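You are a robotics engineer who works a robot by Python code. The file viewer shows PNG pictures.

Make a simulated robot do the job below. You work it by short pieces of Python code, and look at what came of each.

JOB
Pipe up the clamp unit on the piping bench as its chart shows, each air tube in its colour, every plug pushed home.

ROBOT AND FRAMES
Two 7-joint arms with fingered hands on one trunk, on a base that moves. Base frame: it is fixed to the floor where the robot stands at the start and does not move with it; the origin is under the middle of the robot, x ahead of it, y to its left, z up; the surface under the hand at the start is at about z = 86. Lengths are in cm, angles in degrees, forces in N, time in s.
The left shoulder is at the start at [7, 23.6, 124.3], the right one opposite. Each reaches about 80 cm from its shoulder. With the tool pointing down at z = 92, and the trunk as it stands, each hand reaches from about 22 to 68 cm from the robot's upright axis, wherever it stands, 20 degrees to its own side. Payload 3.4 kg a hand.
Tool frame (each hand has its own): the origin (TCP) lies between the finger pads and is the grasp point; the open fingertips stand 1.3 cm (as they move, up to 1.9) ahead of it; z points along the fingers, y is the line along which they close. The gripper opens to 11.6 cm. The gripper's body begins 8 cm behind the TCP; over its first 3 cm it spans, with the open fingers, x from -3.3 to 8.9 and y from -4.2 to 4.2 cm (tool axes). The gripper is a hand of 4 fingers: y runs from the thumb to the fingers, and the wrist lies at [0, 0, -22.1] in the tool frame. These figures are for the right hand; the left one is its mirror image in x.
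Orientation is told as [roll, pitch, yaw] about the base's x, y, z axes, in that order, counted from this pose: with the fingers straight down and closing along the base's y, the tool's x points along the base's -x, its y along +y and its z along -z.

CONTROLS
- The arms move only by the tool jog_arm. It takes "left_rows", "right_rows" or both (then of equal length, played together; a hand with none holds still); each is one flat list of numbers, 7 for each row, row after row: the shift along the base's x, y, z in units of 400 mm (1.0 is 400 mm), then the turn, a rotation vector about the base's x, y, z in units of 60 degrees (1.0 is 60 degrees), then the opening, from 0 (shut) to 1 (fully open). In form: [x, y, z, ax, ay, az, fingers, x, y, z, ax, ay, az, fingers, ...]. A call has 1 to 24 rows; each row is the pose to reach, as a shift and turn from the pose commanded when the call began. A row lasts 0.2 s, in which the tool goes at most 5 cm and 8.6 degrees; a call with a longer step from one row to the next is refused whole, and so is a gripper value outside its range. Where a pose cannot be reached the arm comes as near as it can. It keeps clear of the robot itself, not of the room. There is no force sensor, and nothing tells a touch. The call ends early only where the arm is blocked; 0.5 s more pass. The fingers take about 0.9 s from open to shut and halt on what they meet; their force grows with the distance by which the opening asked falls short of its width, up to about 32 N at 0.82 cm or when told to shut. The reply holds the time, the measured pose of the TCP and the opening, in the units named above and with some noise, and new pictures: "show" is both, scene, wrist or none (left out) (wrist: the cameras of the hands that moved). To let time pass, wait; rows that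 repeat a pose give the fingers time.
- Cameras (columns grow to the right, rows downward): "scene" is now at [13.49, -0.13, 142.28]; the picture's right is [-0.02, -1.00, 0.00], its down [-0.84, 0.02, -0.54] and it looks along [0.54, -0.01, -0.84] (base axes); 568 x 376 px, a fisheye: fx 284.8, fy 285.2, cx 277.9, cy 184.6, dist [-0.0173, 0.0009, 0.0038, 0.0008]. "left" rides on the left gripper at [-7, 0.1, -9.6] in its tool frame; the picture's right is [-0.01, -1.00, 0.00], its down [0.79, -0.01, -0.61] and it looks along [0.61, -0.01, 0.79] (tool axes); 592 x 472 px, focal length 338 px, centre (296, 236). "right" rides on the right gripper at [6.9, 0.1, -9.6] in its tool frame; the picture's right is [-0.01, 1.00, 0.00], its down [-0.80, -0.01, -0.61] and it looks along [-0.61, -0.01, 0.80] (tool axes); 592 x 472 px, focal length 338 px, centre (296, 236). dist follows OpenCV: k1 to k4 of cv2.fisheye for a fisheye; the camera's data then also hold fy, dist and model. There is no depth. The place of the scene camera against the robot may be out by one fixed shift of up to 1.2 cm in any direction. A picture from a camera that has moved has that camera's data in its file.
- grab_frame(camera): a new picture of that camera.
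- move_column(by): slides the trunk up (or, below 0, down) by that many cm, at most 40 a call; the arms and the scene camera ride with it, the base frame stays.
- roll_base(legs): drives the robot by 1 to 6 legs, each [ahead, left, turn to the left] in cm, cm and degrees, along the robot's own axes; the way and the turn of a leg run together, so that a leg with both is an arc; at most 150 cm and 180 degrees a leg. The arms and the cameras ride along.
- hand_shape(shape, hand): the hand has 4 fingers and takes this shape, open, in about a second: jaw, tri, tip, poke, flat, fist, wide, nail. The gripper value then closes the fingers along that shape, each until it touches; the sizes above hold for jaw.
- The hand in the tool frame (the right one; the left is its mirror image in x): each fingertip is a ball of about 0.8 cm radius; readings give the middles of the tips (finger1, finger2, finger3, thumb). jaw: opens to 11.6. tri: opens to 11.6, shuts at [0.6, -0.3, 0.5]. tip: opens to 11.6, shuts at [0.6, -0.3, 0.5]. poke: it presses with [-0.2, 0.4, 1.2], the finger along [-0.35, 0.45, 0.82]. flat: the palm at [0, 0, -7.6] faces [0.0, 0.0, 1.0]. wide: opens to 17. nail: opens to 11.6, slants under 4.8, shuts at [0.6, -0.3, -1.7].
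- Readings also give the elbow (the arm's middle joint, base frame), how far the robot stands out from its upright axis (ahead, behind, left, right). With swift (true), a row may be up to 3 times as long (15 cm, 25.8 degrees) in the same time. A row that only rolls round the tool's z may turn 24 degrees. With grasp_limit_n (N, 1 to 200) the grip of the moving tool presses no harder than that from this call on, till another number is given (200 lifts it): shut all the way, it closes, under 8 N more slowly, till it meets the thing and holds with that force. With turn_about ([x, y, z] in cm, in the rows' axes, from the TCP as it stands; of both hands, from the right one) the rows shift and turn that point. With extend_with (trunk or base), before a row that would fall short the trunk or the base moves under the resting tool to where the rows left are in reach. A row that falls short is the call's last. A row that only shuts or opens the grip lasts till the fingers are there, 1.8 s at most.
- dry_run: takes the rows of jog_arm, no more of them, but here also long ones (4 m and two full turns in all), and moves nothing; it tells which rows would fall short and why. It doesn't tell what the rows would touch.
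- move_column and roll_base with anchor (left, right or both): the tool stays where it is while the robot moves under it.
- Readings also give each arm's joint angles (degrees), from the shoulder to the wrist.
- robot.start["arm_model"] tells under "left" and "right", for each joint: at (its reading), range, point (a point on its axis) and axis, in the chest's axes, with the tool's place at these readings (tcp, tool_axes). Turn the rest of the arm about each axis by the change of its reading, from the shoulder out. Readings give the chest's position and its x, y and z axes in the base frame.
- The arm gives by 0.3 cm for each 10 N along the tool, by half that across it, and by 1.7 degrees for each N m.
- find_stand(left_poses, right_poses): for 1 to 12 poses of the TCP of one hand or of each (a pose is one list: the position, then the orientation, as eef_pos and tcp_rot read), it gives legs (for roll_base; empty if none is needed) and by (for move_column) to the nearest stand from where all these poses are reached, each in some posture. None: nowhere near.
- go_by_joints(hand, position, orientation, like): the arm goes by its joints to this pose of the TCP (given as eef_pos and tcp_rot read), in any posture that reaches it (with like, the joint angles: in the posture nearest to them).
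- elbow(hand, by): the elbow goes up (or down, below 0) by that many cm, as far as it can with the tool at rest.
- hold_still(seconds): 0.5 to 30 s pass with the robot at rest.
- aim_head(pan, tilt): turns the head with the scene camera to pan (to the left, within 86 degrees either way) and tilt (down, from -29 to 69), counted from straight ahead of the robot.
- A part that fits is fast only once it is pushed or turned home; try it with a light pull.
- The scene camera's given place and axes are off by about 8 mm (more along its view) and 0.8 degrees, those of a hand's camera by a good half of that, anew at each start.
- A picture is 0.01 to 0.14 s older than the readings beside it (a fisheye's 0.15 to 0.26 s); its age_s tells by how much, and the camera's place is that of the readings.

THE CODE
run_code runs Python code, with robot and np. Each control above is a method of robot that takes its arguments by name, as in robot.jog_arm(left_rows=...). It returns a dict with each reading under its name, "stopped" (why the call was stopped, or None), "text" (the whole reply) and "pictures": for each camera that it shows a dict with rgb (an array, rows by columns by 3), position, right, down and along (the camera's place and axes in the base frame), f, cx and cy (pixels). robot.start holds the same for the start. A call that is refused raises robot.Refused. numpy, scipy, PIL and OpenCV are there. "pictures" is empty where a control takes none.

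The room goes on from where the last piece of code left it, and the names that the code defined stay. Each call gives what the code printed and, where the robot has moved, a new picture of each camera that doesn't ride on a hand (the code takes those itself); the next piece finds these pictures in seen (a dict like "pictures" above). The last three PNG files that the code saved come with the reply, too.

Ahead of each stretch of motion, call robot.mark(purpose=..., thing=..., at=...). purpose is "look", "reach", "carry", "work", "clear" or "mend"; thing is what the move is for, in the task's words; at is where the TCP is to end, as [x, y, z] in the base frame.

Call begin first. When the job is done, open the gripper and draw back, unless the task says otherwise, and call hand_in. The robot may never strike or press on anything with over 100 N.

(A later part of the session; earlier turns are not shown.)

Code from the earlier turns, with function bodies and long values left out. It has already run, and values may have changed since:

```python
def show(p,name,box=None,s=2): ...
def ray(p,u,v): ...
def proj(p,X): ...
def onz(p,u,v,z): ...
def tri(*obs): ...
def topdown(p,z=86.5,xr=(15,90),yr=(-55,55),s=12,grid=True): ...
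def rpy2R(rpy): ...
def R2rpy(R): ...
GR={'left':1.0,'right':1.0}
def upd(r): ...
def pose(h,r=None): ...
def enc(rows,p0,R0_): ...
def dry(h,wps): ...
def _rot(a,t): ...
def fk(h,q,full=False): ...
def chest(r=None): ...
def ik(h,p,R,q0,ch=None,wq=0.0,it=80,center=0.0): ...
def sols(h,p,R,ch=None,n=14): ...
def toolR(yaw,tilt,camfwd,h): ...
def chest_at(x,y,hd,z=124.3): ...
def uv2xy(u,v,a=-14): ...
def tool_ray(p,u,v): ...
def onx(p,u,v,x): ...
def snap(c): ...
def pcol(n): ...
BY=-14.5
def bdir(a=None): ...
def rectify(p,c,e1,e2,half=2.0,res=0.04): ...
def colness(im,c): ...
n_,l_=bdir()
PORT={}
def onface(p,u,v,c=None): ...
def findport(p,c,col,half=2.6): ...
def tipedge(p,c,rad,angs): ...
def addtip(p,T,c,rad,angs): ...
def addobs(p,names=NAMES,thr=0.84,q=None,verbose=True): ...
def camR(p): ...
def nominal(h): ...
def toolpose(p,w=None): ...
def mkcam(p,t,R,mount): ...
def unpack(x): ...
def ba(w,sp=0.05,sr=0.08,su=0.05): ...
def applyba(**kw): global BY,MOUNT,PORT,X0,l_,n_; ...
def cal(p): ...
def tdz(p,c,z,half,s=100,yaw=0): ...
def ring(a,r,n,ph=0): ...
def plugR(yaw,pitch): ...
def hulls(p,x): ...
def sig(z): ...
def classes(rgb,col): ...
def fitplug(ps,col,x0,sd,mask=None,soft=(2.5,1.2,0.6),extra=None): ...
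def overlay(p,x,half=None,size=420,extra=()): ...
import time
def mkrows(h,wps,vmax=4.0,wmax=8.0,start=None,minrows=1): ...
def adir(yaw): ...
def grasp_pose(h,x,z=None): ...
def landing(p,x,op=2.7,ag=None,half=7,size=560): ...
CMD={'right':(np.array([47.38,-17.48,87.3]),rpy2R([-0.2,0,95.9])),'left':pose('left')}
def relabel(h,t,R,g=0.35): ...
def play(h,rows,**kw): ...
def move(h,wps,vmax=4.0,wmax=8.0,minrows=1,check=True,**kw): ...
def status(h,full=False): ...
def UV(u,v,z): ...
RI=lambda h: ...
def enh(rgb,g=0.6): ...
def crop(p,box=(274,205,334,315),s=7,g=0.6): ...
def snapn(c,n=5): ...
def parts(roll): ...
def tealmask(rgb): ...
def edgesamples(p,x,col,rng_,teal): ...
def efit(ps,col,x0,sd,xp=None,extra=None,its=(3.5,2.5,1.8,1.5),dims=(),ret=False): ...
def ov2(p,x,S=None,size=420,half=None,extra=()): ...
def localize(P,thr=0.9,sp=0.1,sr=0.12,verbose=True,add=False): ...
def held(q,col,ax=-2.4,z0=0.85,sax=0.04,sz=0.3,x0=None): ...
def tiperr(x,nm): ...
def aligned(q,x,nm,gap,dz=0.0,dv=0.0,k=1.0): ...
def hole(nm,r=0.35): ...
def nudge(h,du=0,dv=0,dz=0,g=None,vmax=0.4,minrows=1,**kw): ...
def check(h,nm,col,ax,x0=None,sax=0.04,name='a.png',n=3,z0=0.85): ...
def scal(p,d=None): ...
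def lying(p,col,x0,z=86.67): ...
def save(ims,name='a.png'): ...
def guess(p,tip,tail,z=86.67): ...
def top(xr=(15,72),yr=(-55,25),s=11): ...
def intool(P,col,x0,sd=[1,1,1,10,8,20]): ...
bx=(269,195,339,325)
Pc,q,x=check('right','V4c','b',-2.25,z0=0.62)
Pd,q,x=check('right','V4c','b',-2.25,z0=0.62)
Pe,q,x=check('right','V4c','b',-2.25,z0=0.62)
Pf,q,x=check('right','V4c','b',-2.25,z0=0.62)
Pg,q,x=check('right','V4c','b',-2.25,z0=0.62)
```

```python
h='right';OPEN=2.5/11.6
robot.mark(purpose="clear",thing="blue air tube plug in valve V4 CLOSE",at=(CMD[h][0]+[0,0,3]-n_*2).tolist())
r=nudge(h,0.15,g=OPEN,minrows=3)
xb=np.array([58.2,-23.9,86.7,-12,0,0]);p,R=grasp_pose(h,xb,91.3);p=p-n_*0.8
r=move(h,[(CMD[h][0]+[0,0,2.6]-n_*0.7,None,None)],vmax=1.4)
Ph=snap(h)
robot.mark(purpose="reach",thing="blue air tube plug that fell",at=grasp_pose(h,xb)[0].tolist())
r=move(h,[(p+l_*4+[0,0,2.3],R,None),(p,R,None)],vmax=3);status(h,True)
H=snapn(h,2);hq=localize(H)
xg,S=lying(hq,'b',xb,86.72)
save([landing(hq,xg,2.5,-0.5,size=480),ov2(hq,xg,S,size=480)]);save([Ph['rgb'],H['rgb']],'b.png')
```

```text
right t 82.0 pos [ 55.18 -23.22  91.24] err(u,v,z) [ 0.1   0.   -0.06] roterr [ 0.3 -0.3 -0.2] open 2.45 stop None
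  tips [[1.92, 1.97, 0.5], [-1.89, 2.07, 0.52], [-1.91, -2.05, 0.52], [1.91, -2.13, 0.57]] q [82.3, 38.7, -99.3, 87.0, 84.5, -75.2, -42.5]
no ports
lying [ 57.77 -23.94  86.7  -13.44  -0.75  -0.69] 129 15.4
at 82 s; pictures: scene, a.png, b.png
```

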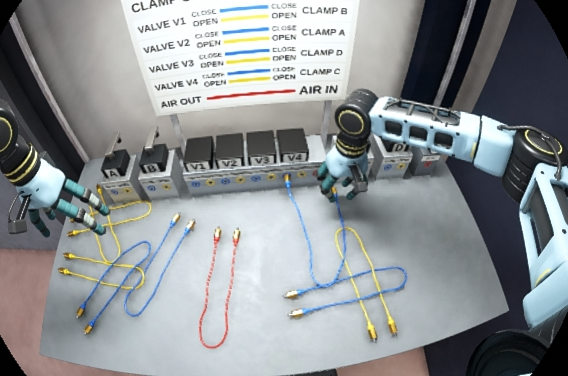

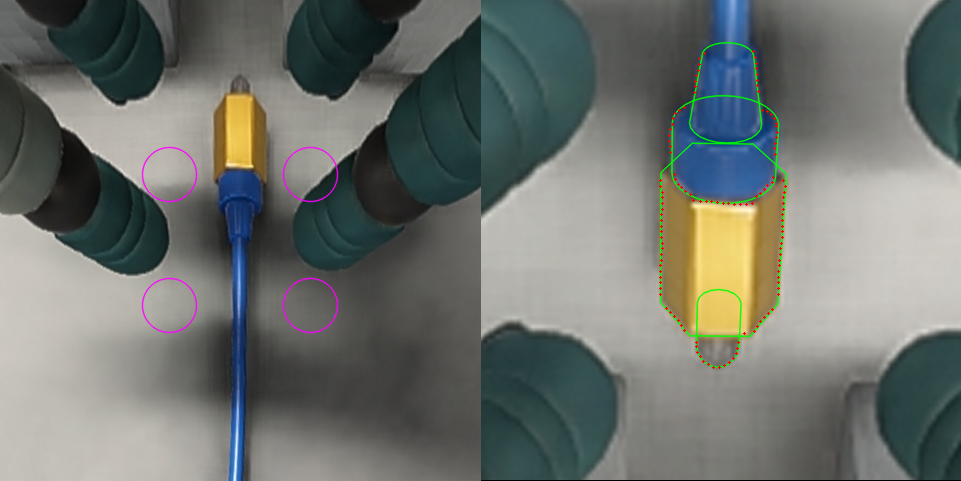

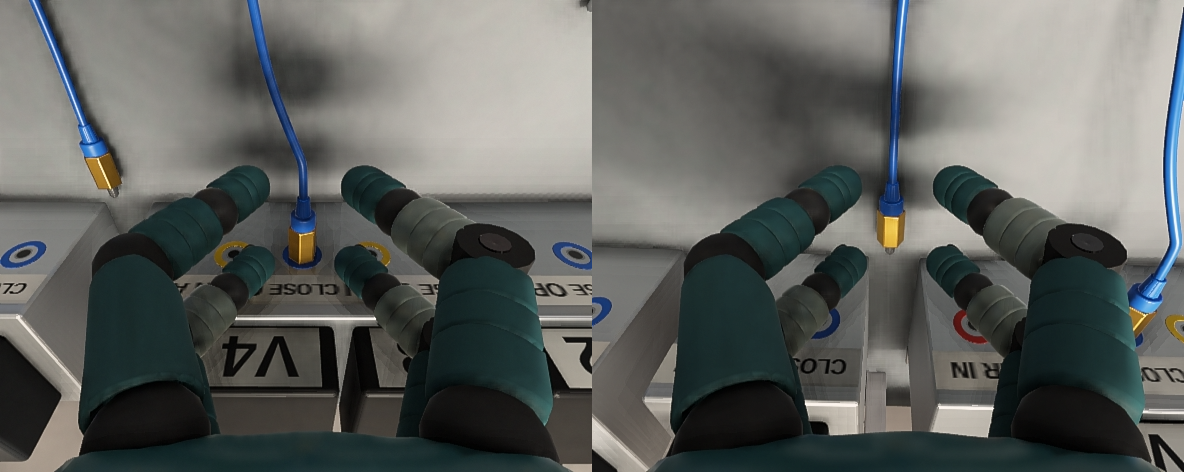

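```python
ZG=86.97;ZP=86.74;GRIPN=14
HELD={}
def pick(h,xg,col,label,op=None):
    p,R=grasp_pose(h,xg,ZG);robot.mark(purpose="reach",thing=label,at=p.tolist())
    c=CMD[h][0];wp=[(np.r_[p[:2],max(c[2]-1.5,ZG+2.2)],R,op),(p+[0,0,0.9],R,None),(p,R,None)]
    move(h,wp,vmax=[1.5,1.3,0.6],wmax=6);status(h)
    G0=snap(h);q=cal(G0);t,Rt=q['tcp'];sg=1 if h=='right' else -1
    x0,_=fitplug([q],col,np.r_[xg[:2],ZP,xg[3],0,xg[5]],[.3,.3,.1,5,1,8],soft=(2,0.8))
    x,info=efit([q],col,x0,[1,1,0.08,10,1.5,15],xp=np.r_[x0[:2],ZP,x0[3],0,xg[5]]);loc=Rt.T@(x[:3]-t)
    upd(robot.jog_arm(**{h+'_rows':[0,0,0,0,0,0,0]},grasp_limit_n=GRIPN));GR[h]=0;status(h,True)
    G1=snap(h);q1=cal(G1);t1,R1=q1['tcp']
    x1,info1=efit([q1],col,np.r_[t1+R1@[loc[0],0,loc[2]],x[3:]],[1,1,0.08,10,3,15]);loc1=R1.T@(x1[:3]-t1)
    print('  in tool before/after closing',loc,loc1,'z',round(x[2],2),round(x1[2],2),'roll',round(x1[5]),'n',info['n'],info1['n'])
    HELD[h]=dict(ax=sg*(loc[0]+loc1[0])/2,z=loc1[2]+0.2,col=col,G0=G0,G1=G1,roll=x1[5])
def prepose(h,nm,gap): return PORT[nm]-n_*(2.0-HELD[h]['ax']+gap)+[0,0,HELD[h]['z']+0.05],toolR(BY,2.0,False,h)
def held(q,col,ax=-2.4,z0=0.85,sax=0.03,sz=0.3,x0=None):
    h=q['cam'];t,R=q['tcp'];sg=1 if h=='right' else -1
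    fw=-sg*R[:,0];yaw=np.degrees(np.arctan2(fw[1],fw[0]));pit=np.degrees(np.arcsin(fw[2]))
    xp=np.r_[t+R@[sg*ax,0,z0],yaw,pit-2,HELD[h]['roll']]
    ex=lambda xx:np.array([(sg*(R.T@(xx[:3]-t))[0]-ax)/sax,((R.T@(xx[:3]-t))[2]-z0)/sz])
    if x0 is None: x0,_=fitplug([q],col,xp,[.3,.3,.3,5,4,8],extra=lambda xx:ex(xx)*3,soft=(2,0.8))
    x,info,SS=efit([q],col,x0,[1,1,1,10,8,20],xp=xp,extra=lambda xx:ex(xx)*2,ret=True)
    loc=R.T@(x[:3]-t);print('held: tool',loc,'dyaw %.1f dpitch %.1f roll %.0f'%((x[3]-yaw+180)%360-180,x[4]-pit,x[5]),'n',info['n'],'cost',info['cost'])
    return x,SS[0]
def chk(h,nm,n=3):
    Hd=HELD[h];P=snapn(h,n);q=localize(P,verbose=False)
    x,S=held(q,Hd['col'],ax=Hd['ax'],z0=Hd['z']);d=q['tcp'][0]-CMD[h][0]
    print('  tip-port u,v,z,yaw,pitch',tiperr(x,nm),' true-cmd',np.array([d@n_,d@l_,d[2]]))
    Hd.update(P=P,q=q,x=x,S=S);return ov2(q,x,S,size=420,half=70,extra=[hole(nm),hole(nm,1.02)])
BX={'right':(269,195,339,325),'left':(257,195,327,325)}
def cr(P): return crop(P,BX[P['cam']],3.25)
relabel(h,*hq['tcp'],0.6)
pick(h,xg,'b','blue air tube plug')
p,R=prepose(h,'Cc',1.0)
robot.mark(purpose="carry",thing="blue air tube plug to clamp C CLOSE",at=p.tolist())
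c=CMD[h][0]
r=move(h,[(c+[0,0,1.4],None,None),(p-n_*1.2+l_*1.2-[0,0,0.8],R,None),(p,None,None)],vmax=[0.8,1.8,1.2]);status(h,True)
im=chk(h,'Cc');save([cr(HELD[h]['G0']),cr(HELD[h]['G1']),cr(HELD[h]['P']),im])
```

```text
right t 83.3 pos [ 55.46 -23.27  87.4 ] err(u,v,z) [-0.    0.11  0.43] roterr [ 0.2 -0.3  0.3] open 2.52 stop None
right t 84.1 pos [ 55.41 -23.34  87.33] err(u,v,z) [-0.03  0.03  0.36] roterr [ 0.2 -0.4  0.4] open 1.03 stop None
  tips [[1.91, 1.33, 0.49], [-1.93, 1.58, 0.51], [-1.93, -1.39, 0.46], [1.93, -1.26, 0.5]] q [79.9, 36.2, -102.4, 82.4, 83.9, -70.3, -42.9]
  in tool before/after closing [-2.49 -0.07  0.71] [-2.48  0.02  0.73] z 86.7 86.69 roll -9 n 153 122
right t 86.1 pos [ 54.45 -26.65  91.89] err(u,v,z) [ 0.27 -0.03 -0.19] roterr [-0.  -0.1  0.2] open 0.02 stop None
  tips [[1.89, 0.66, 0.62], [-1.92, 0.44, 0.24], [-1.93, -0.64, 0.19], [1.82, -0.71, 0.63]] q [84.1, 44.8, -100.2, 90.8, 83.8, -74.2, -42.2]
held: tool [-2.48  0.63  1.41] dyaw 6.0 dpitch 14.8 roll -31 n 69 cost 32.2
  tip-port u,v,z,yaw,pitch [-0.86  0.82  0.14  6.22 16.87]  true-cmd [ 0.19 -0.02 -0.1 ]
at 86 s; pictures: scene, a.png
```

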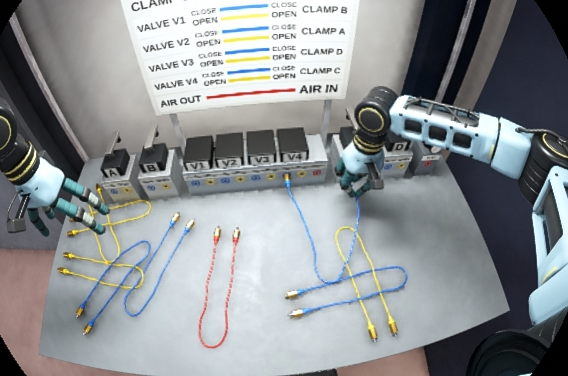

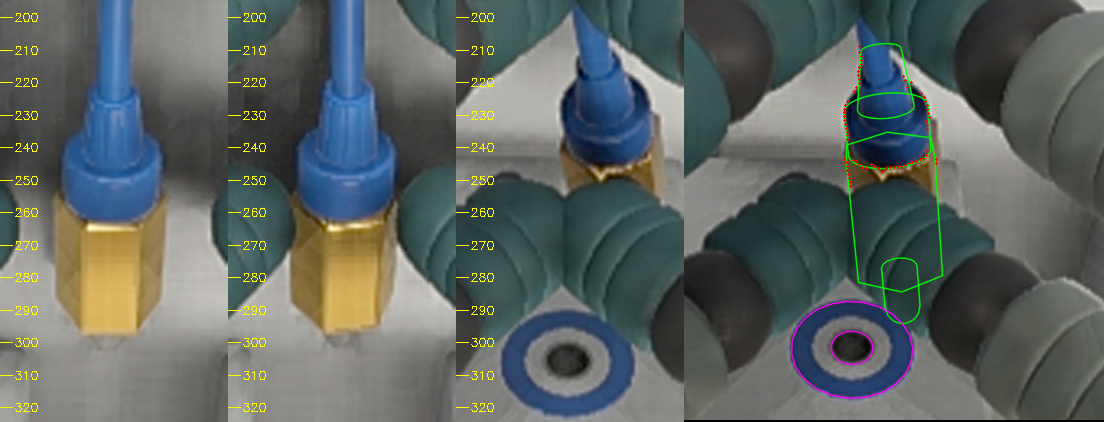

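```python
p=UV(54.5,-11,88.2)
robot.mark(purpose="mend",thing="blue air tube plug",at=p.tolist())
r=move(h,[(UV(56.5,-11.4,90.2),RI(h),None),(p,None,None)],vmax=[1.6,1.0])
r=move(h,[(p+[0,0,0.3],None,OPEN),(p+[0,0,2.0]-n_*0.3,None,OPEN)],vmax=[0.1,1.2]);status(h,True)
H=snapn(h,2);hq=localize(H);show(H,'a.png',s=1.5)
```

```text
right t 90.2 pos [ 49.81 -24.5   90.2 ] err(u,v,z) [ 0.2  -0.04  0.  ] roterr [ 0.  -0.2  0.1] open 2.42 stop None
  tips [[1.9, 2.1, 0.53], [-1.94, 1.97, 0.47], [-1.91, -2.01, 0.5], [1.79, -1.97, 0.51]] q [83.1, 48.9, -102.9, 101.4, 81.5, -73.0, -35.3]
loc [('Cc', 0.98)] shift uvz [-0.02 -0.05 -0.04] rot [ 0.    0.01 -0.01] res [-0. -0.]
at 91 s; pictures: scene, a.png
```

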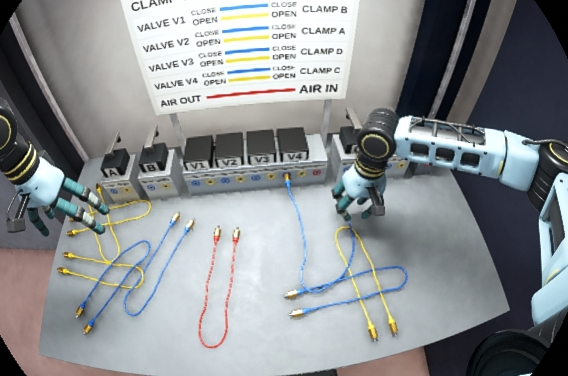

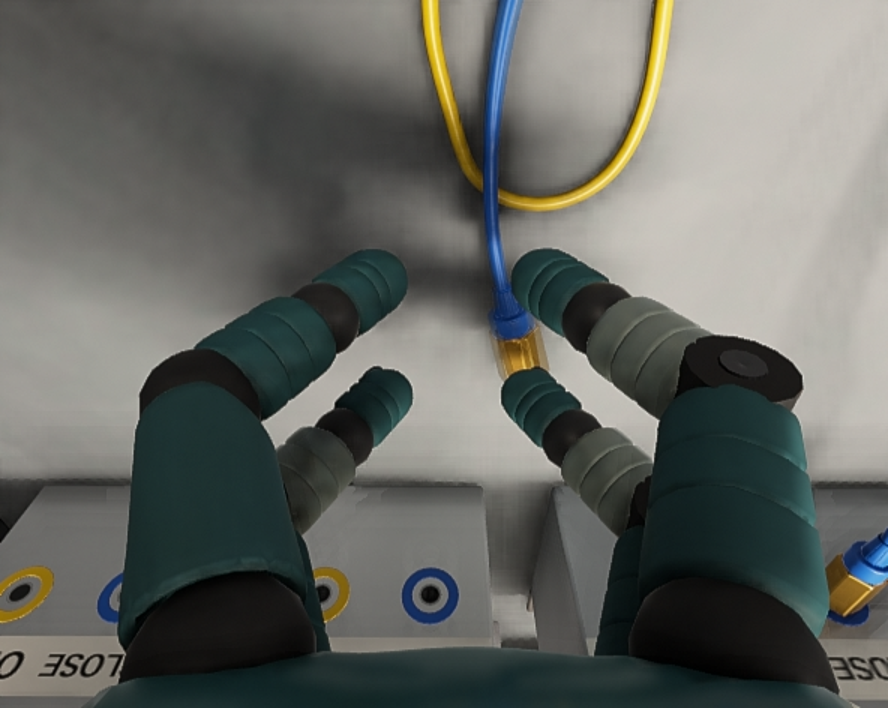

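```python
time.sleep(1.5)
H=snap(h);time.sleep(0.5);Hb=snap(h);print(np.abs(H['rgb'][180:280,280:420].astype(int)-Hb['rgb'][180:280,280:420]).max())
hq=localize(Hb);save([crop(H,(280,150,420,290),4,0.8),crop(Hb,(280,150,420,290),4,0.8)])
```

```text
24
loc [('Cc', 0.98)] shift uvz [-0.03 -0.04 -0.05] rot [ 0.01  0.01 -0.01] res [-0. -0.]
at 91 s; pictures: a.png
```

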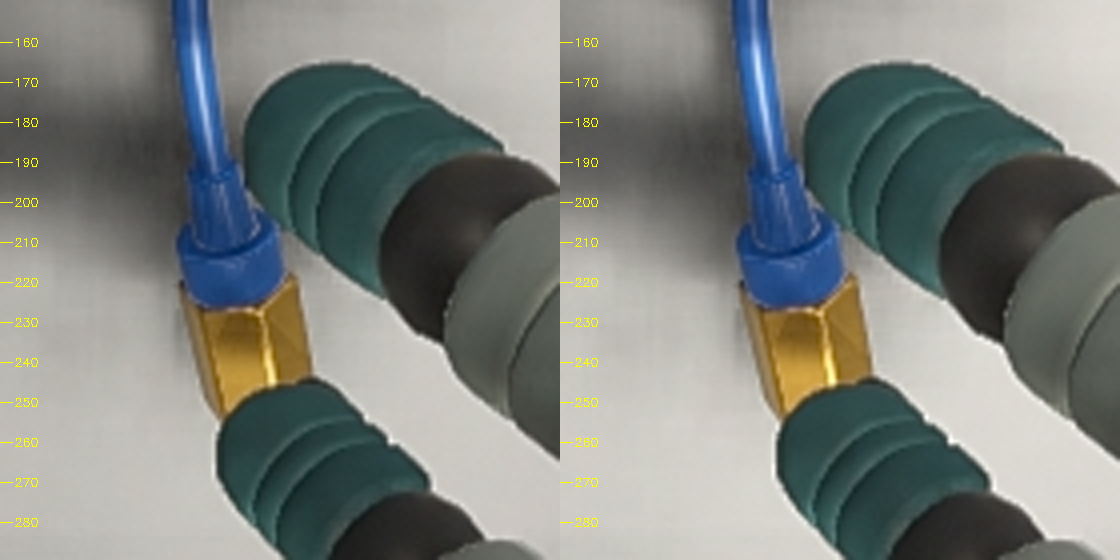

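```python
def lying(p,col,x0,z=86.7):
    best=None
    for rl in (-20,0,20):
        x,c=fitplug([p],col,np.r_[x0[:2],z,x0[3],0,rl],[1,1,0.03,12,1,8],soft=(2.5,1.2,0.7) if best is None else (0.8,))
        if best is None or c<best[1]: best=(x,c)
        x0=best[0]
    x=best[0];x,info,SS=efit([p],col,x,[1,1,0.05,10,1.5,15],xp=np.r_[x[:2],z,x[3],0,x[5]],ret=True);print('lying',x,info['n'],info['cost']);return x,SS[0]
xg,S=lying(hq,'b',guess(hq,(352,262),(333,192)))
im0=ov2(hq,xg,S)
relabel(h,*hq['tcp'],0.6)
p,R=grasp_pose(h,xg,87.38);robot.mark(purpose="reach",thing="blue air tube plug",at=p.tolist())
move(h,[(np.r_[p[:2],89.2],R,2.3/11.6),(p+[0,0,0.7],R,None),(p,R,None)],vmax=[1.2,1.0,0.5],wmax=5);status(h,True)
G0=snap(h);xa=intool(G0,'b',xg,[1,1,.1,10,1.5,10])
upd(robot.jog_arm(right_rows=[0,0,0,0,0,0,0],grasp_limit_n=6));GR[h]=0;status(h,True)
G1=snap(h);x1=intool(G1,'b',xa)
nudge(h,dz=-0.3,vmax=0.15);status(h,True)
G2=snap(h);x2=intool(G2,'b',x1)
save([im0,cr(G0),cr(G1),cr(G2)])
```

```text
lying [ 52.66 -23.21  86.69  -0.61  -0.08  11.48] 90 11.0
right t 93.0 pos [ 50.39 -23.24  87.53] err(u,v,z) [ 0.14 -0.02  0.15] roterr [0.  0.3 0. ] open 2.22 stop None
  tips [[1.9, 1.91, 0.55], [-1.92, 1.91, 0.43], [-1.89, -1.95, 0.53], [1.8, -1.85, 0.46]] q [80.2, 44.7, -103.5, 97.2, 80.1, -70.8, -48.4]
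   plug [ 52.68 -23.2   86.74  -0.44  -0.88  10.71] tool [-2.34  0.05  0.85] 156 19.0
right t 94.6 pos [ 50.44 -23.12  87.58] err(u,v,z) [0.16 0.11 0.2 ] roterr [ 0.2  0.3 -0.1] open 0.0 stop None
  tips [[1.91, 1.08, 0.41], [-1.9, 1.39, 0.54], [-1.91, -1.22, 0.49], [1.78, -0.33, 0.5]] q [80.1, 44.6, -103.4, 97.0, 80.3, -70.8, -48.6]
   plug [ 52.57 -23.19  86.87  -6.03  -1.65   0.11] tool [-2.21 -0.06  0.76] 107 20.5
right t 95.7 pos [ 50.53 -23.06  87.42] err(u,v,z) [0.23 0.19 0.34] roterr [ 0.2  0.3 -0.1] open 0.0 stop None
  tips [[1.92, 0.98, 0.51], [-1.9, 1.39, 0.54], [-1.87, -1.25, 0.48], [1.78, -0.33, 0.5]] q [80.0, 44.3, -103.4, 96.7, 80.3, -70.8, -48.7]
   plug [ 52.61 -23.14  86.86  -6.21  -1.45   0.76] tool [-2.19 -0.05  0.69] 105 16.8
at 96 s; pictures: scene, a.png
```

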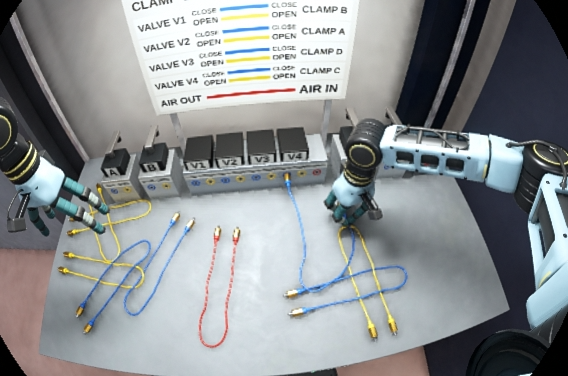

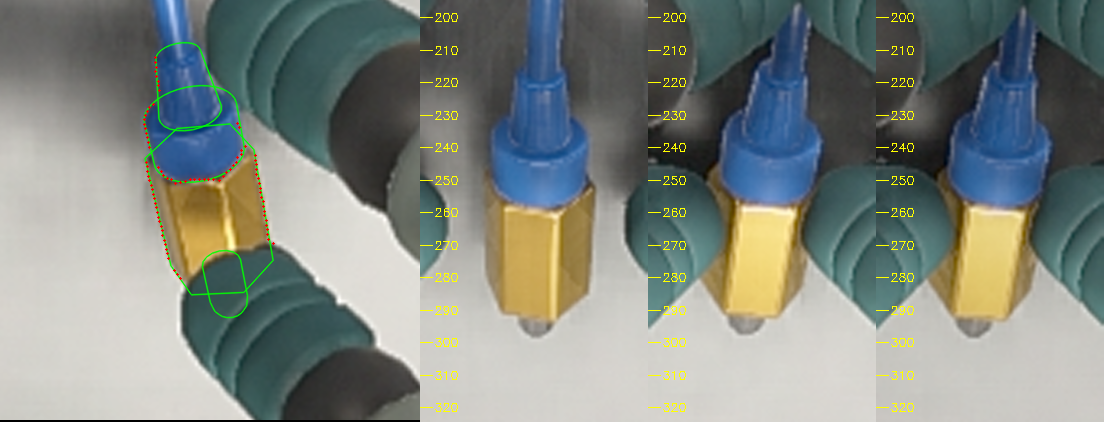

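```python
upd(robot.jog_arm(right_rows=[0,0,0,0,0,0,0]*2,grasp_limit_n=18));status(h,True)
G3=snap(h);x3=intool(G3,'b',x2)
robot.mark(purpose="carry",thing="blue air tube plug to clamp C CLOSE",at=(PORT['Cc']-n_*3.5).tolist())
nudge(h,dz=1.2,vmax=0.3);status(h,True)
G4=snap(h);x4=intool(G4,'b',x3+[0,0,0.8,0,0,0])
save([crop(P,BX[h],5) for P in (G2,G3,G4)])
```

```text
right t 96.6 pos [ 50.53 -23.06  87.4 ] err(u,v,z) [0.23 0.19 0.32] roterr [ 0.2  0.2 -0.1] open 0.0 stop None
  tips [[1.85, 0.88, 0.32], [-1.94, 1.21, 0.42], [-1.93, -1.22, 0.4], [1.86, -0.27, 0.4]] q [79.9, 44.4, -103.4, 96.7, 80.3, -70.7, -48.7]
   plug [ 52.61 -23.13  86.86  -6.01  -1.48  -0.62] tool [-2.18 -0.04  0.66] 96 18.0
right t 98.5 pos [ 50.47 -23.26  88.27] err(u,v,z) [ 0.22 -0.02 -0.01] roterr [ 0.   0.2 -0.1] open 0.03 stop None
  tips [[1.85, 0.88, 0.32], [-1.94, 1.21, 0.42], [-1.93, -1.22, 0.4], [1.74, -0.43, 0.42]] q [80.7, 45.1, -102.9, 98.1, 80.3, -71.8, -48.1]
   plug [ 52.59 -23.33  87.53  -5.65  -2.91   1.45] tool [-2.19 -0.04  0.75] 96 19.3
at 99 s; pictures: scene, a.png
```

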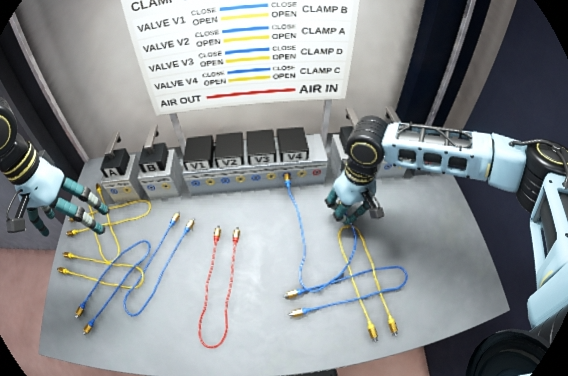

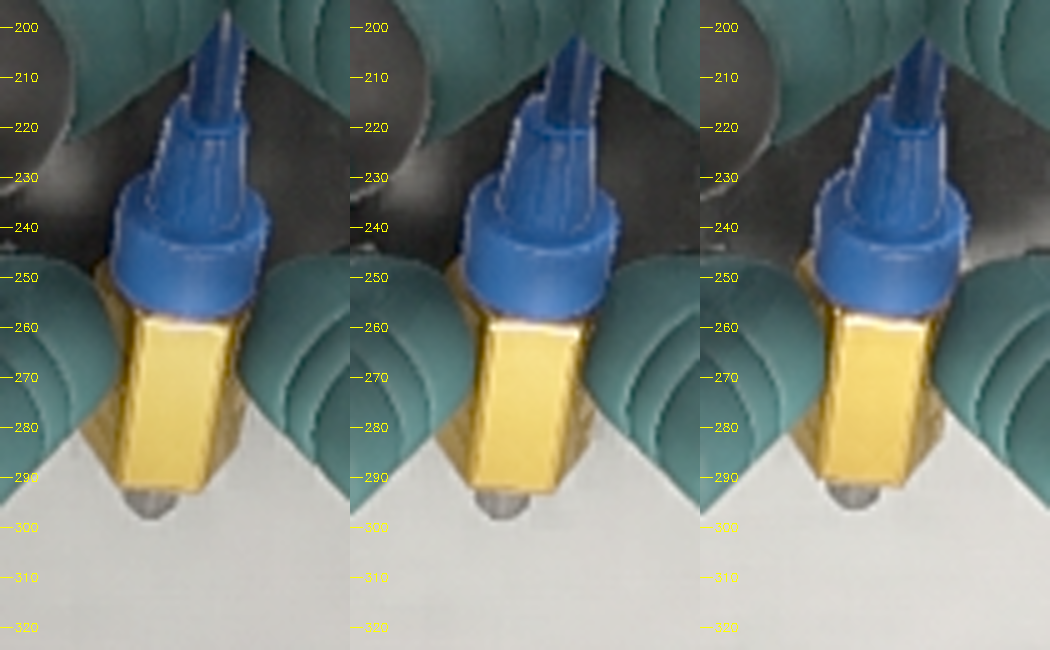

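```python
HELD[h]=dict(ax=-2.3,z=0.83,col='b',roll=0)
def prepose_from(h,P,nm,gap):
    q=cal(P);x,S=held(q,HELD[h]['col'],ax=HELD[h]['ax'],z0=HELD[h]['z']);return aligned(q,x,nm,gap)
p,R=prepose_from(h,G4,'Cc',1.0)
r=move(h,[(p-n_*1.8-[0,0,0.2],R,None),(p,None,None)],vmax=[1.6,1.0],wmax=5);status(h,True)
im=chk(h,'Cc');save([cr(G4),cr(HELD[h]['P']),im])
```

```text
held: tool [-2.3  -0.03  0.86] dyaw -4.8 dpitch -2.1 roll 2 n 99 cost 21.1
right t 100.5 pos [ 54.33 -26.74  91.89] err(u,v,z) [0.01 0.01 0.02] roterr [-0.   0.1  0.1] open 0.03 stop None
  tips [[1.85, 0.88, 0.32], [-1.94, 1.21, 0.42], [-1.93, -1.22, 0.4], [1.81, -0.28, 0.47]] q [83.7, 44.7, -100.1, 90.3, 83.6, -74.0, -47.2]
held: tool [-2.31 -0.04  0.86] dyaw -5.0 dpitch -2.3 roll -1 n 95 cost 18.8
  tip-port u,v,z,yaw,pitch [-0.94  0.04  0.03 -0.05 -0.34]  true-cmd [0.05 0.04 0.04]
at 100 s; pictures: scene, a.png
```

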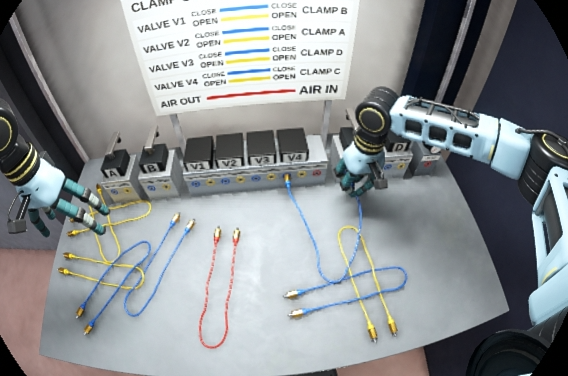

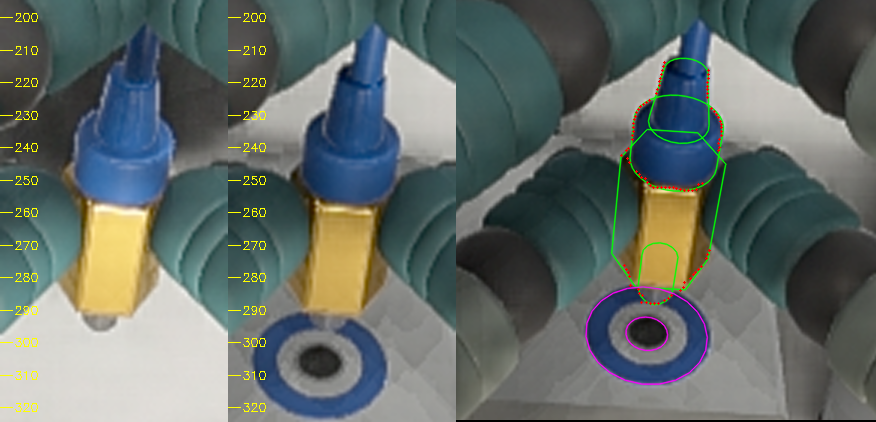

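```python
robot.mark(purpose="work",thing="blue air tube plug into clamp C CLOSE",at=(CMD[h][0]+n_*2.05).tolist())
e=tiperr(HELD[h]['x'],'Cc');Pa=HELD[h]['P']
r=move(h,[(CMD[h][0]+n_*(-0.2-e[0])-l_*e[1]+[0,0,0.03-e[2]],None,None),(CMD[h][0]+n_*(0.35-e[0])-l_*e[1]+[0,0,0.03-e[2]],None,None)],vmax=[0.4,0.2],check=False);status(h,True)
im=chk(h,'Cc');save([cr(Pa),cr(HELD[h]['P']),im])
```

```text
right t 101.9 pos [ 55.69 -27.11  91.75] err(u,v,z) [ 0.13  0.03 -0.12] roterr [-0.   0.1  0.1] open 0.01 stop None
  tips [[1.85, 0.88, 0.32], [-1.86, 0.54, 0.2], [-1.98, -0.54, 0.16], [1.81, -0.28, 0.47]] q [83.4, 42.8, -99.5, 86.3, 84.3, -74.2, -49.4]
held: tool [-2.29  0.99  1.36] dyaw 8.9 dpitch 23.0 roll 26 n 69 cost 45.9
  tip-port u,v,z,yaw,pitch [ 0.1   1.39  0.3  13.85 25.04]  true-cmd [ 0.13 -0.02 -0.04]
at 102 s; pictures: scene, a.png
```

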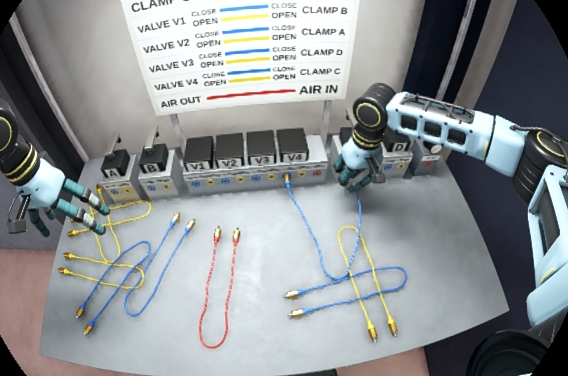

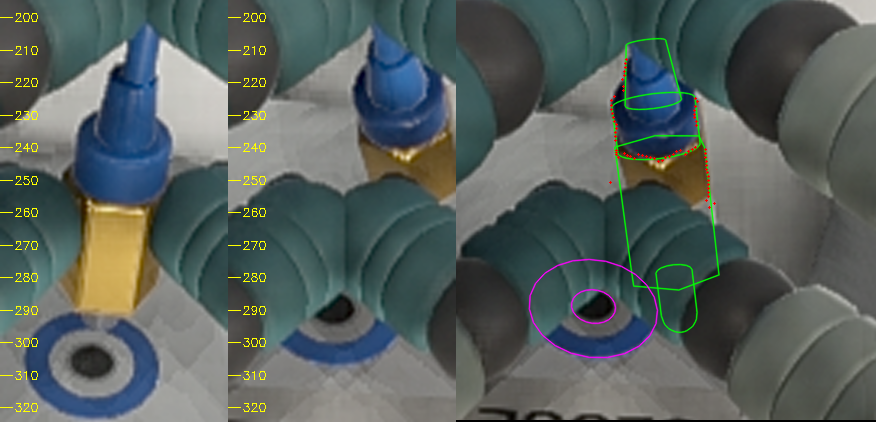

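```python
p=UV(54.5,-14,88.0)
robot.mark(purpose="mend",thing="blue air tube plug",at=p.tolist())
r=move(h,[(UV(58,-12.2,91.5),RI(h),None),(UV(55.5,-13.6,89.2),None,None),(p,None,None)],vmax=[1.5,1.6,0.8])
r=move(h,[(p+[0,0,0.3],None,0.3),(p+[0,0,1.6]-n_*0.3,None,0.5)],vmax=[0.1,1.0])
r=upd(robot.hand_shape(shape='nail',hand=h));GR[h]=1.0
r=move(h,[(p+[0,0,0.3]-n_*0.3,None,2.4/11.6)],minrows=5);status(h,True)
H=snap(h);hq=localize(H);show(H,'a.png',s=1.5)
```

```text
right t 109.7 pos [ 48.92 -27.28  88.29] err(u,v,z) [ 0.05  0.04 -0.01] roterr [ 0.1 -0.1  0.1] open 2.81 stop None
  tips [[1.89, 2.25, -1.7], [-1.97, 2.17, -1.61], [-1.93, -2.43, -1.68], [1.79, -2.1, -1.6]] q [81.9, 52.1, -104.3, 100.1, 80.9, -70.5, -39.3]
no ports
at 110 s; pictures: scene, a.png
```

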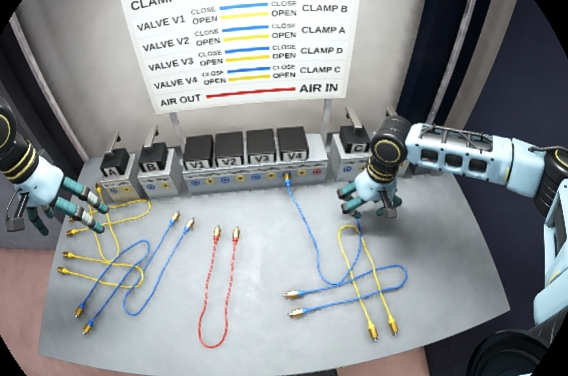

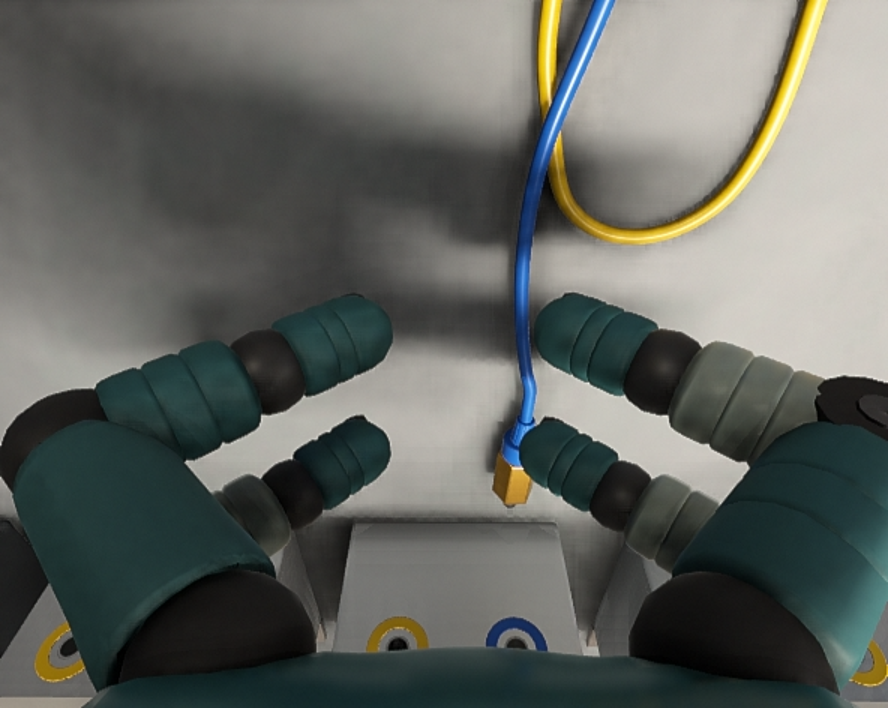

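```python
H=snapn(h,2);hq=localize(H)
xg,S=lying(hq,'b',guess(hq,(510/1.5,509/1.5),(527/1.5,420/1.5)));print('u,v',xg[:3]@n_,xg[:3]@l_,xg[3]-BY)
save([landing(hq,xg,2.4,-0.5,size=480),ov2(hq,xg,S,size=480)])
```

```text
no ports
lying [ 55.78 -26.8   86.7  -17.09  -0.75  -3.25] 67 6.1
u,v 60.75416958203973 -11.750981230529915 -2.3671842768815328
at 110 s; pictures: a.png
```

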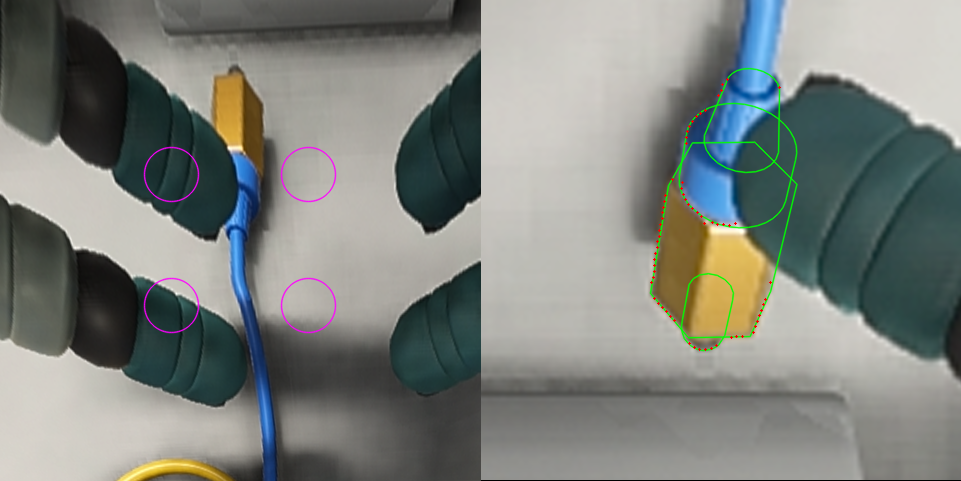

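```python
relabel(h,*hq['tcp'],0.5)
p,R=grasp_pose(h,xg,85.15);robot.mark(purpose="reach",thing="blue air tube plug",at=p.tolist())
move(h,[(np.r_[p[:2],87.2],R,None),(p+[0,0,0.7],R,None),(p,R,None)],vmax=[1.5,1.0,0.5],wmax=5);status(h,True)
G0=snap(h);xa=intool(G0,'b',xg,[1,1,.1,10,1.5,10])
upd(robot.jog_arm(right_rows=[0,0,0,0,0,0,0],grasp_limit_n=5));GR[h]=0;status(h,True)
G1=snap(h);x1=intool(G1,'b',xa)
BN=(268,235,338,355)
save([crop(P,BN,5) for P in (G0,G1)]);show(G1,'b.png',(180,150,440,380),3)
```

```text
right t 112.7 pos [ 53.56 -26.03  85.13] err(u,v,z) [ 0.06  0.08 -0.02] roterr [-0.  -0.1  0.1] open 2.4 stop None
  tips [[1.95, 2.0, -1.77], [-1.86, 2.04, -1.65], [-1.89, -2.0, -1.75], [1.84, -1.99, -1.78]] q [77.3, 40.4, -103.3, 83.7, 81.9, -67.5, -41.1]
   plug [ 55.71 -26.85  86.75 -17.2   -1.03  -4.31] tool [-2.25 -0.13 -1.56] 167 22.0
right t 113.5 pos [ 53.53 -26.03  85.12] err(u,v,z) [ 0.03  0.08 -0.03] roterr [-0.2 -0.3  0.2] open 0.8 stop None
  tips [[1.96, 1.14, -1.77], [-1.92, 1.39, -1.71], [-1.94, -1.47, -1.8], [1.77, -1.09, -1.78]] q [77.3, 40.5, -103.4, 83.9, 81.8, -67.5, -41.0]
   plug [ 55.76 -26.76  86.74 -18.87  -0.56 -10.17] tool [-2.3  -0.02 -1.53] 134 16.4
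at 114 s; pictures: scene, a.png, b.png
```

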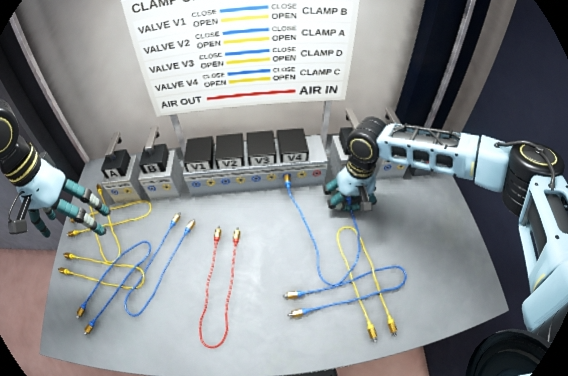

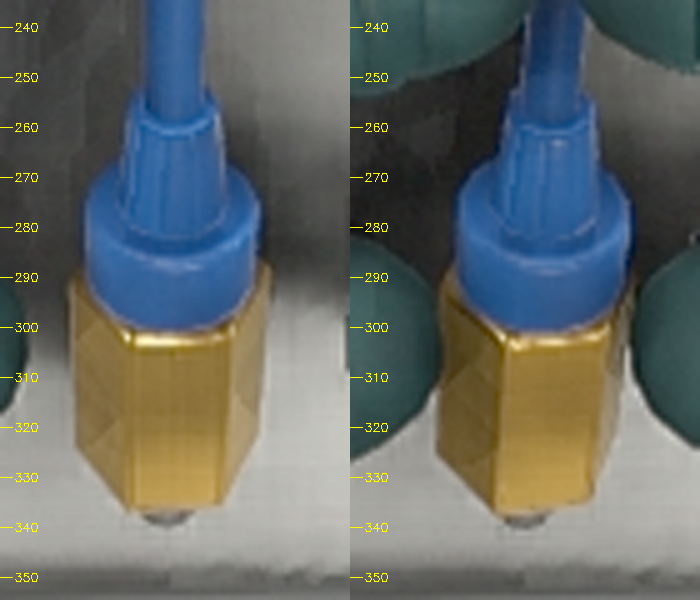

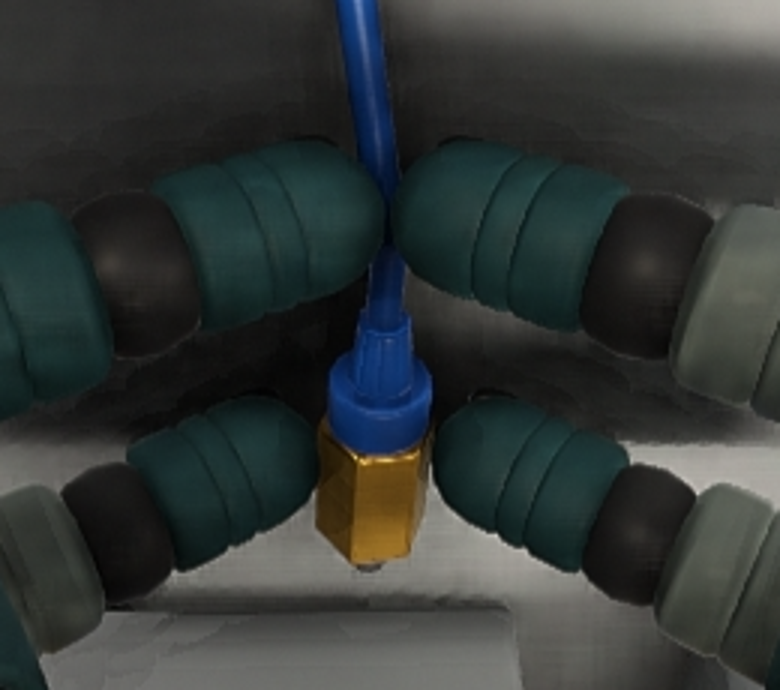

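```python
upd(robot.hold_still(seconds=0.6));status(h,True)
G2=snap(h);x2=intool(G2,'b',x1)
robot.mark(purpose="carry",thing="blue air tube plug to clamp C CLOSE",at=(PORT['Cc']-n_*3.5).tolist())
nudge(h,dz=1.0,vmax=0.4);status(h,True)
G3=snap(h);x3=intool(G3,'b',x2+[0,0,0.8,0,0,0])
save([crop(P,BN,5) for P in (G1,G2,G3)]);show(G3,'b.png',(180,150,440,380),3)
```

```text
right t 114.7 pos [ 53.51 -26.05  85.13] err(u,v,z) [ 0.02  0.05 -0.02] roterr [-0.  -0.1  0.1] open 0.16 stop None
  tips [[1.94, 0.76, -1.68], [-1.94, 1.3, -1.83], [-1.9, -1.21, -1.8], [1.91, -0.63, -1.67]] q [77.3, 40.5, -103.3, 83.9, 81.9, -67.6, -41.0]
   plug [ 55.75 -26.76  86.74 -18.36  -0.51 -17.59] tool [-2.3  -0.   -1.54] 113 20.6
right t 117.0 pos [ 53.58 -26.22  86.08] err(u,v,z) [ 0.13 -0.1  -0.07] roterr [-0.  -0.1  0.1] open 0.14 stop None
  tips [[1.94, 0.76, -1.68], [-1.94, 1.3, -1.83], [-1.9, -1.21, -1.8], [1.91, -0.63, -1.67]] q [78.1, 41.2, -102.9, 85.1, 82.1, -68.6, -40.8]
   plug [ 55.7  -26.86  87.62 -18.55  -2.48 -24.35] tool [-2.26 -0.01 -1.5 ] 99 24.5
at 117 s; pictures: scene, a.png, b.png
```

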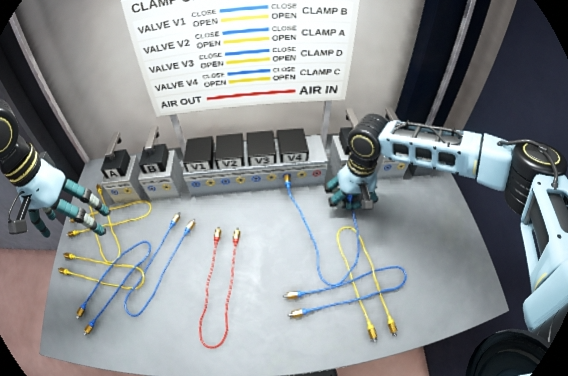

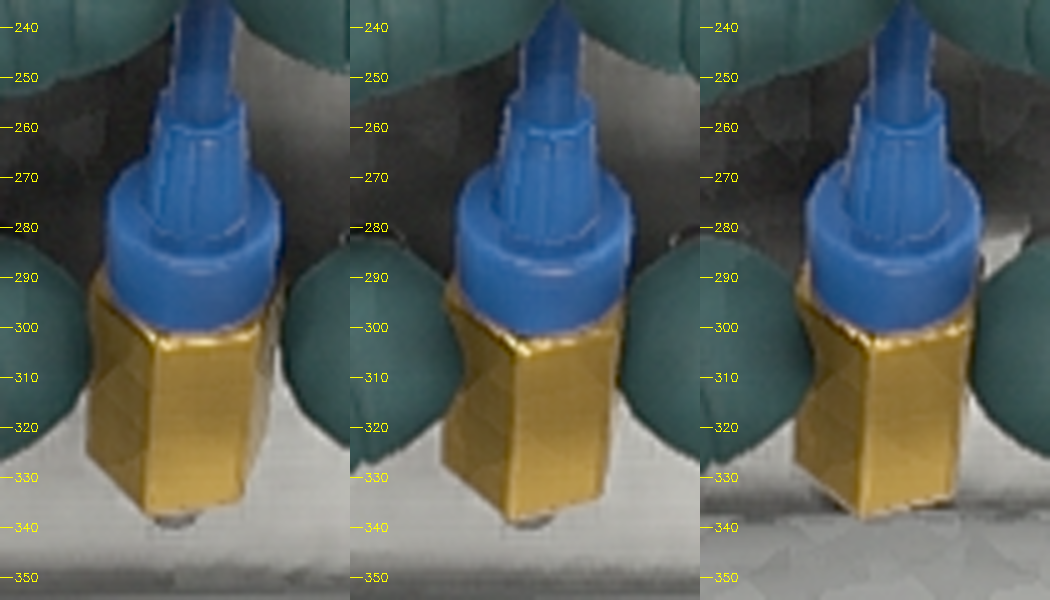

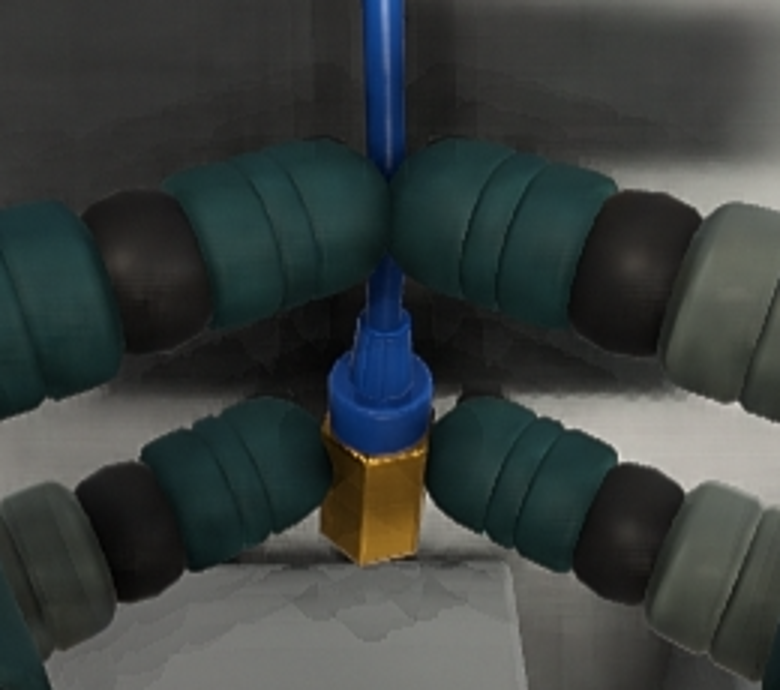

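```python
nudge(h,dz=0.6,vmax=0.2,grasp_limit_n=14,minrows=4);status(h,True)
G4=snap(h);x4=intool(G4,'b',x3+[0,0,0.6,0,0,0])
save([crop(P,BN,5) for P in (G3,G4)])
```

```text
right t 118.2 pos [ 53.51 -26.13  86.75] err(u,v,z) [ 0.04 -0.03  0.  ] roterr [-0.1 -0.1  0.3] open 0.11 stop None
  tips [[1.88, 0.69, -1.7], [-1.88, 1.26, -1.82], [-1.9, -1.21, -1.8], [1.91, -0.63, -1.67]] q [78.7, 41.7, -102.5, 85.9, 82.3, -69.4, -40.5]
   plug [ 55.72 -26.83  88.27 -17.46  -1.3  -17.37] tool [-2.32 -0.03 -1.51] 105 25.2
at 118 s; pictures: scene, a.png
```

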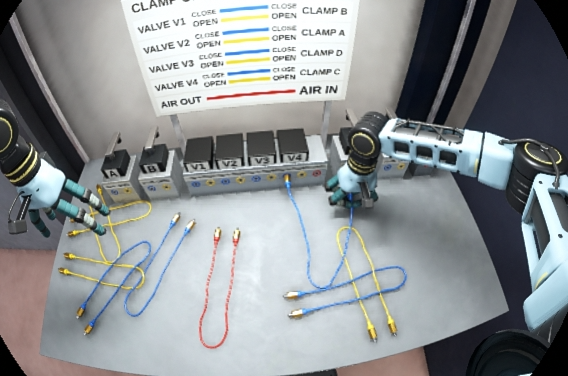

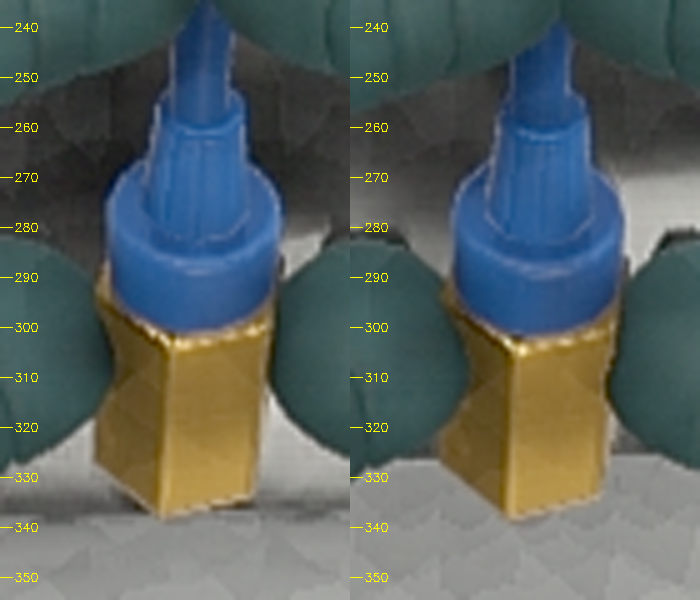

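```python
HELD[h]=dict(ax=-2.3,z=-1.53,col='b',roll=-22)
BX={'right':(269,235,339,365),'left':(257,235,327,365)}
p,R=prepose_from(h,G4,'Cc',0.7)
r=move(h,[(p-n_*0.8,R,None),(p,None,None)],vmax=[1.2,0.5],wmax=5);status(h,True)
im=chk(h,'Cc');save([cr(G4),cr(HELD[h]['P']),im])
_=held(HELD[h]['q'],'b',ax=-2.3,z0=-1.53,sax=1,sz=1);show(HELD[h]['P'],'b.png',s=1)
```

```text
held: tool [-2.3  -0.03 -1.53] dyaw -0.7 dpitch -1.4 roll -17 n 106 cost 26.0
right t 119.6 pos [ 54.81 -26.6   89.46] err(u,v,z) [ 0.08  0.11 -0.05] roterr [-0.2 -0.  -0.2] open 0.11 stop None
  tips [[1.88, 0.69, -1.7], [-1.88, 1.26, -1.82], [-1.9, -1.21, -1.8], [1.94, -0.61, -1.86]] q [81.1, 42.4, -100.9, 86.5, 82.8, -71.9, -43.9]
held: tool [-2.31 -0.03 -1.57] dyaw -1.0 dpitch -1.8 roll -19 n 101 cost 26.7
  tip-port u,v,z,yaw,pitch [-0.71  0.04  0.   -0.44 -0.3 ]  true-cmd [-0.01  0.07 -0.03]
held: tool [-2.47 -0.03 -1.43] dyaw -1.0 dpitch -0.3 roll -18 n 106 cost 27.3
at 120 s; pictures: scene, a.png, b.png
```

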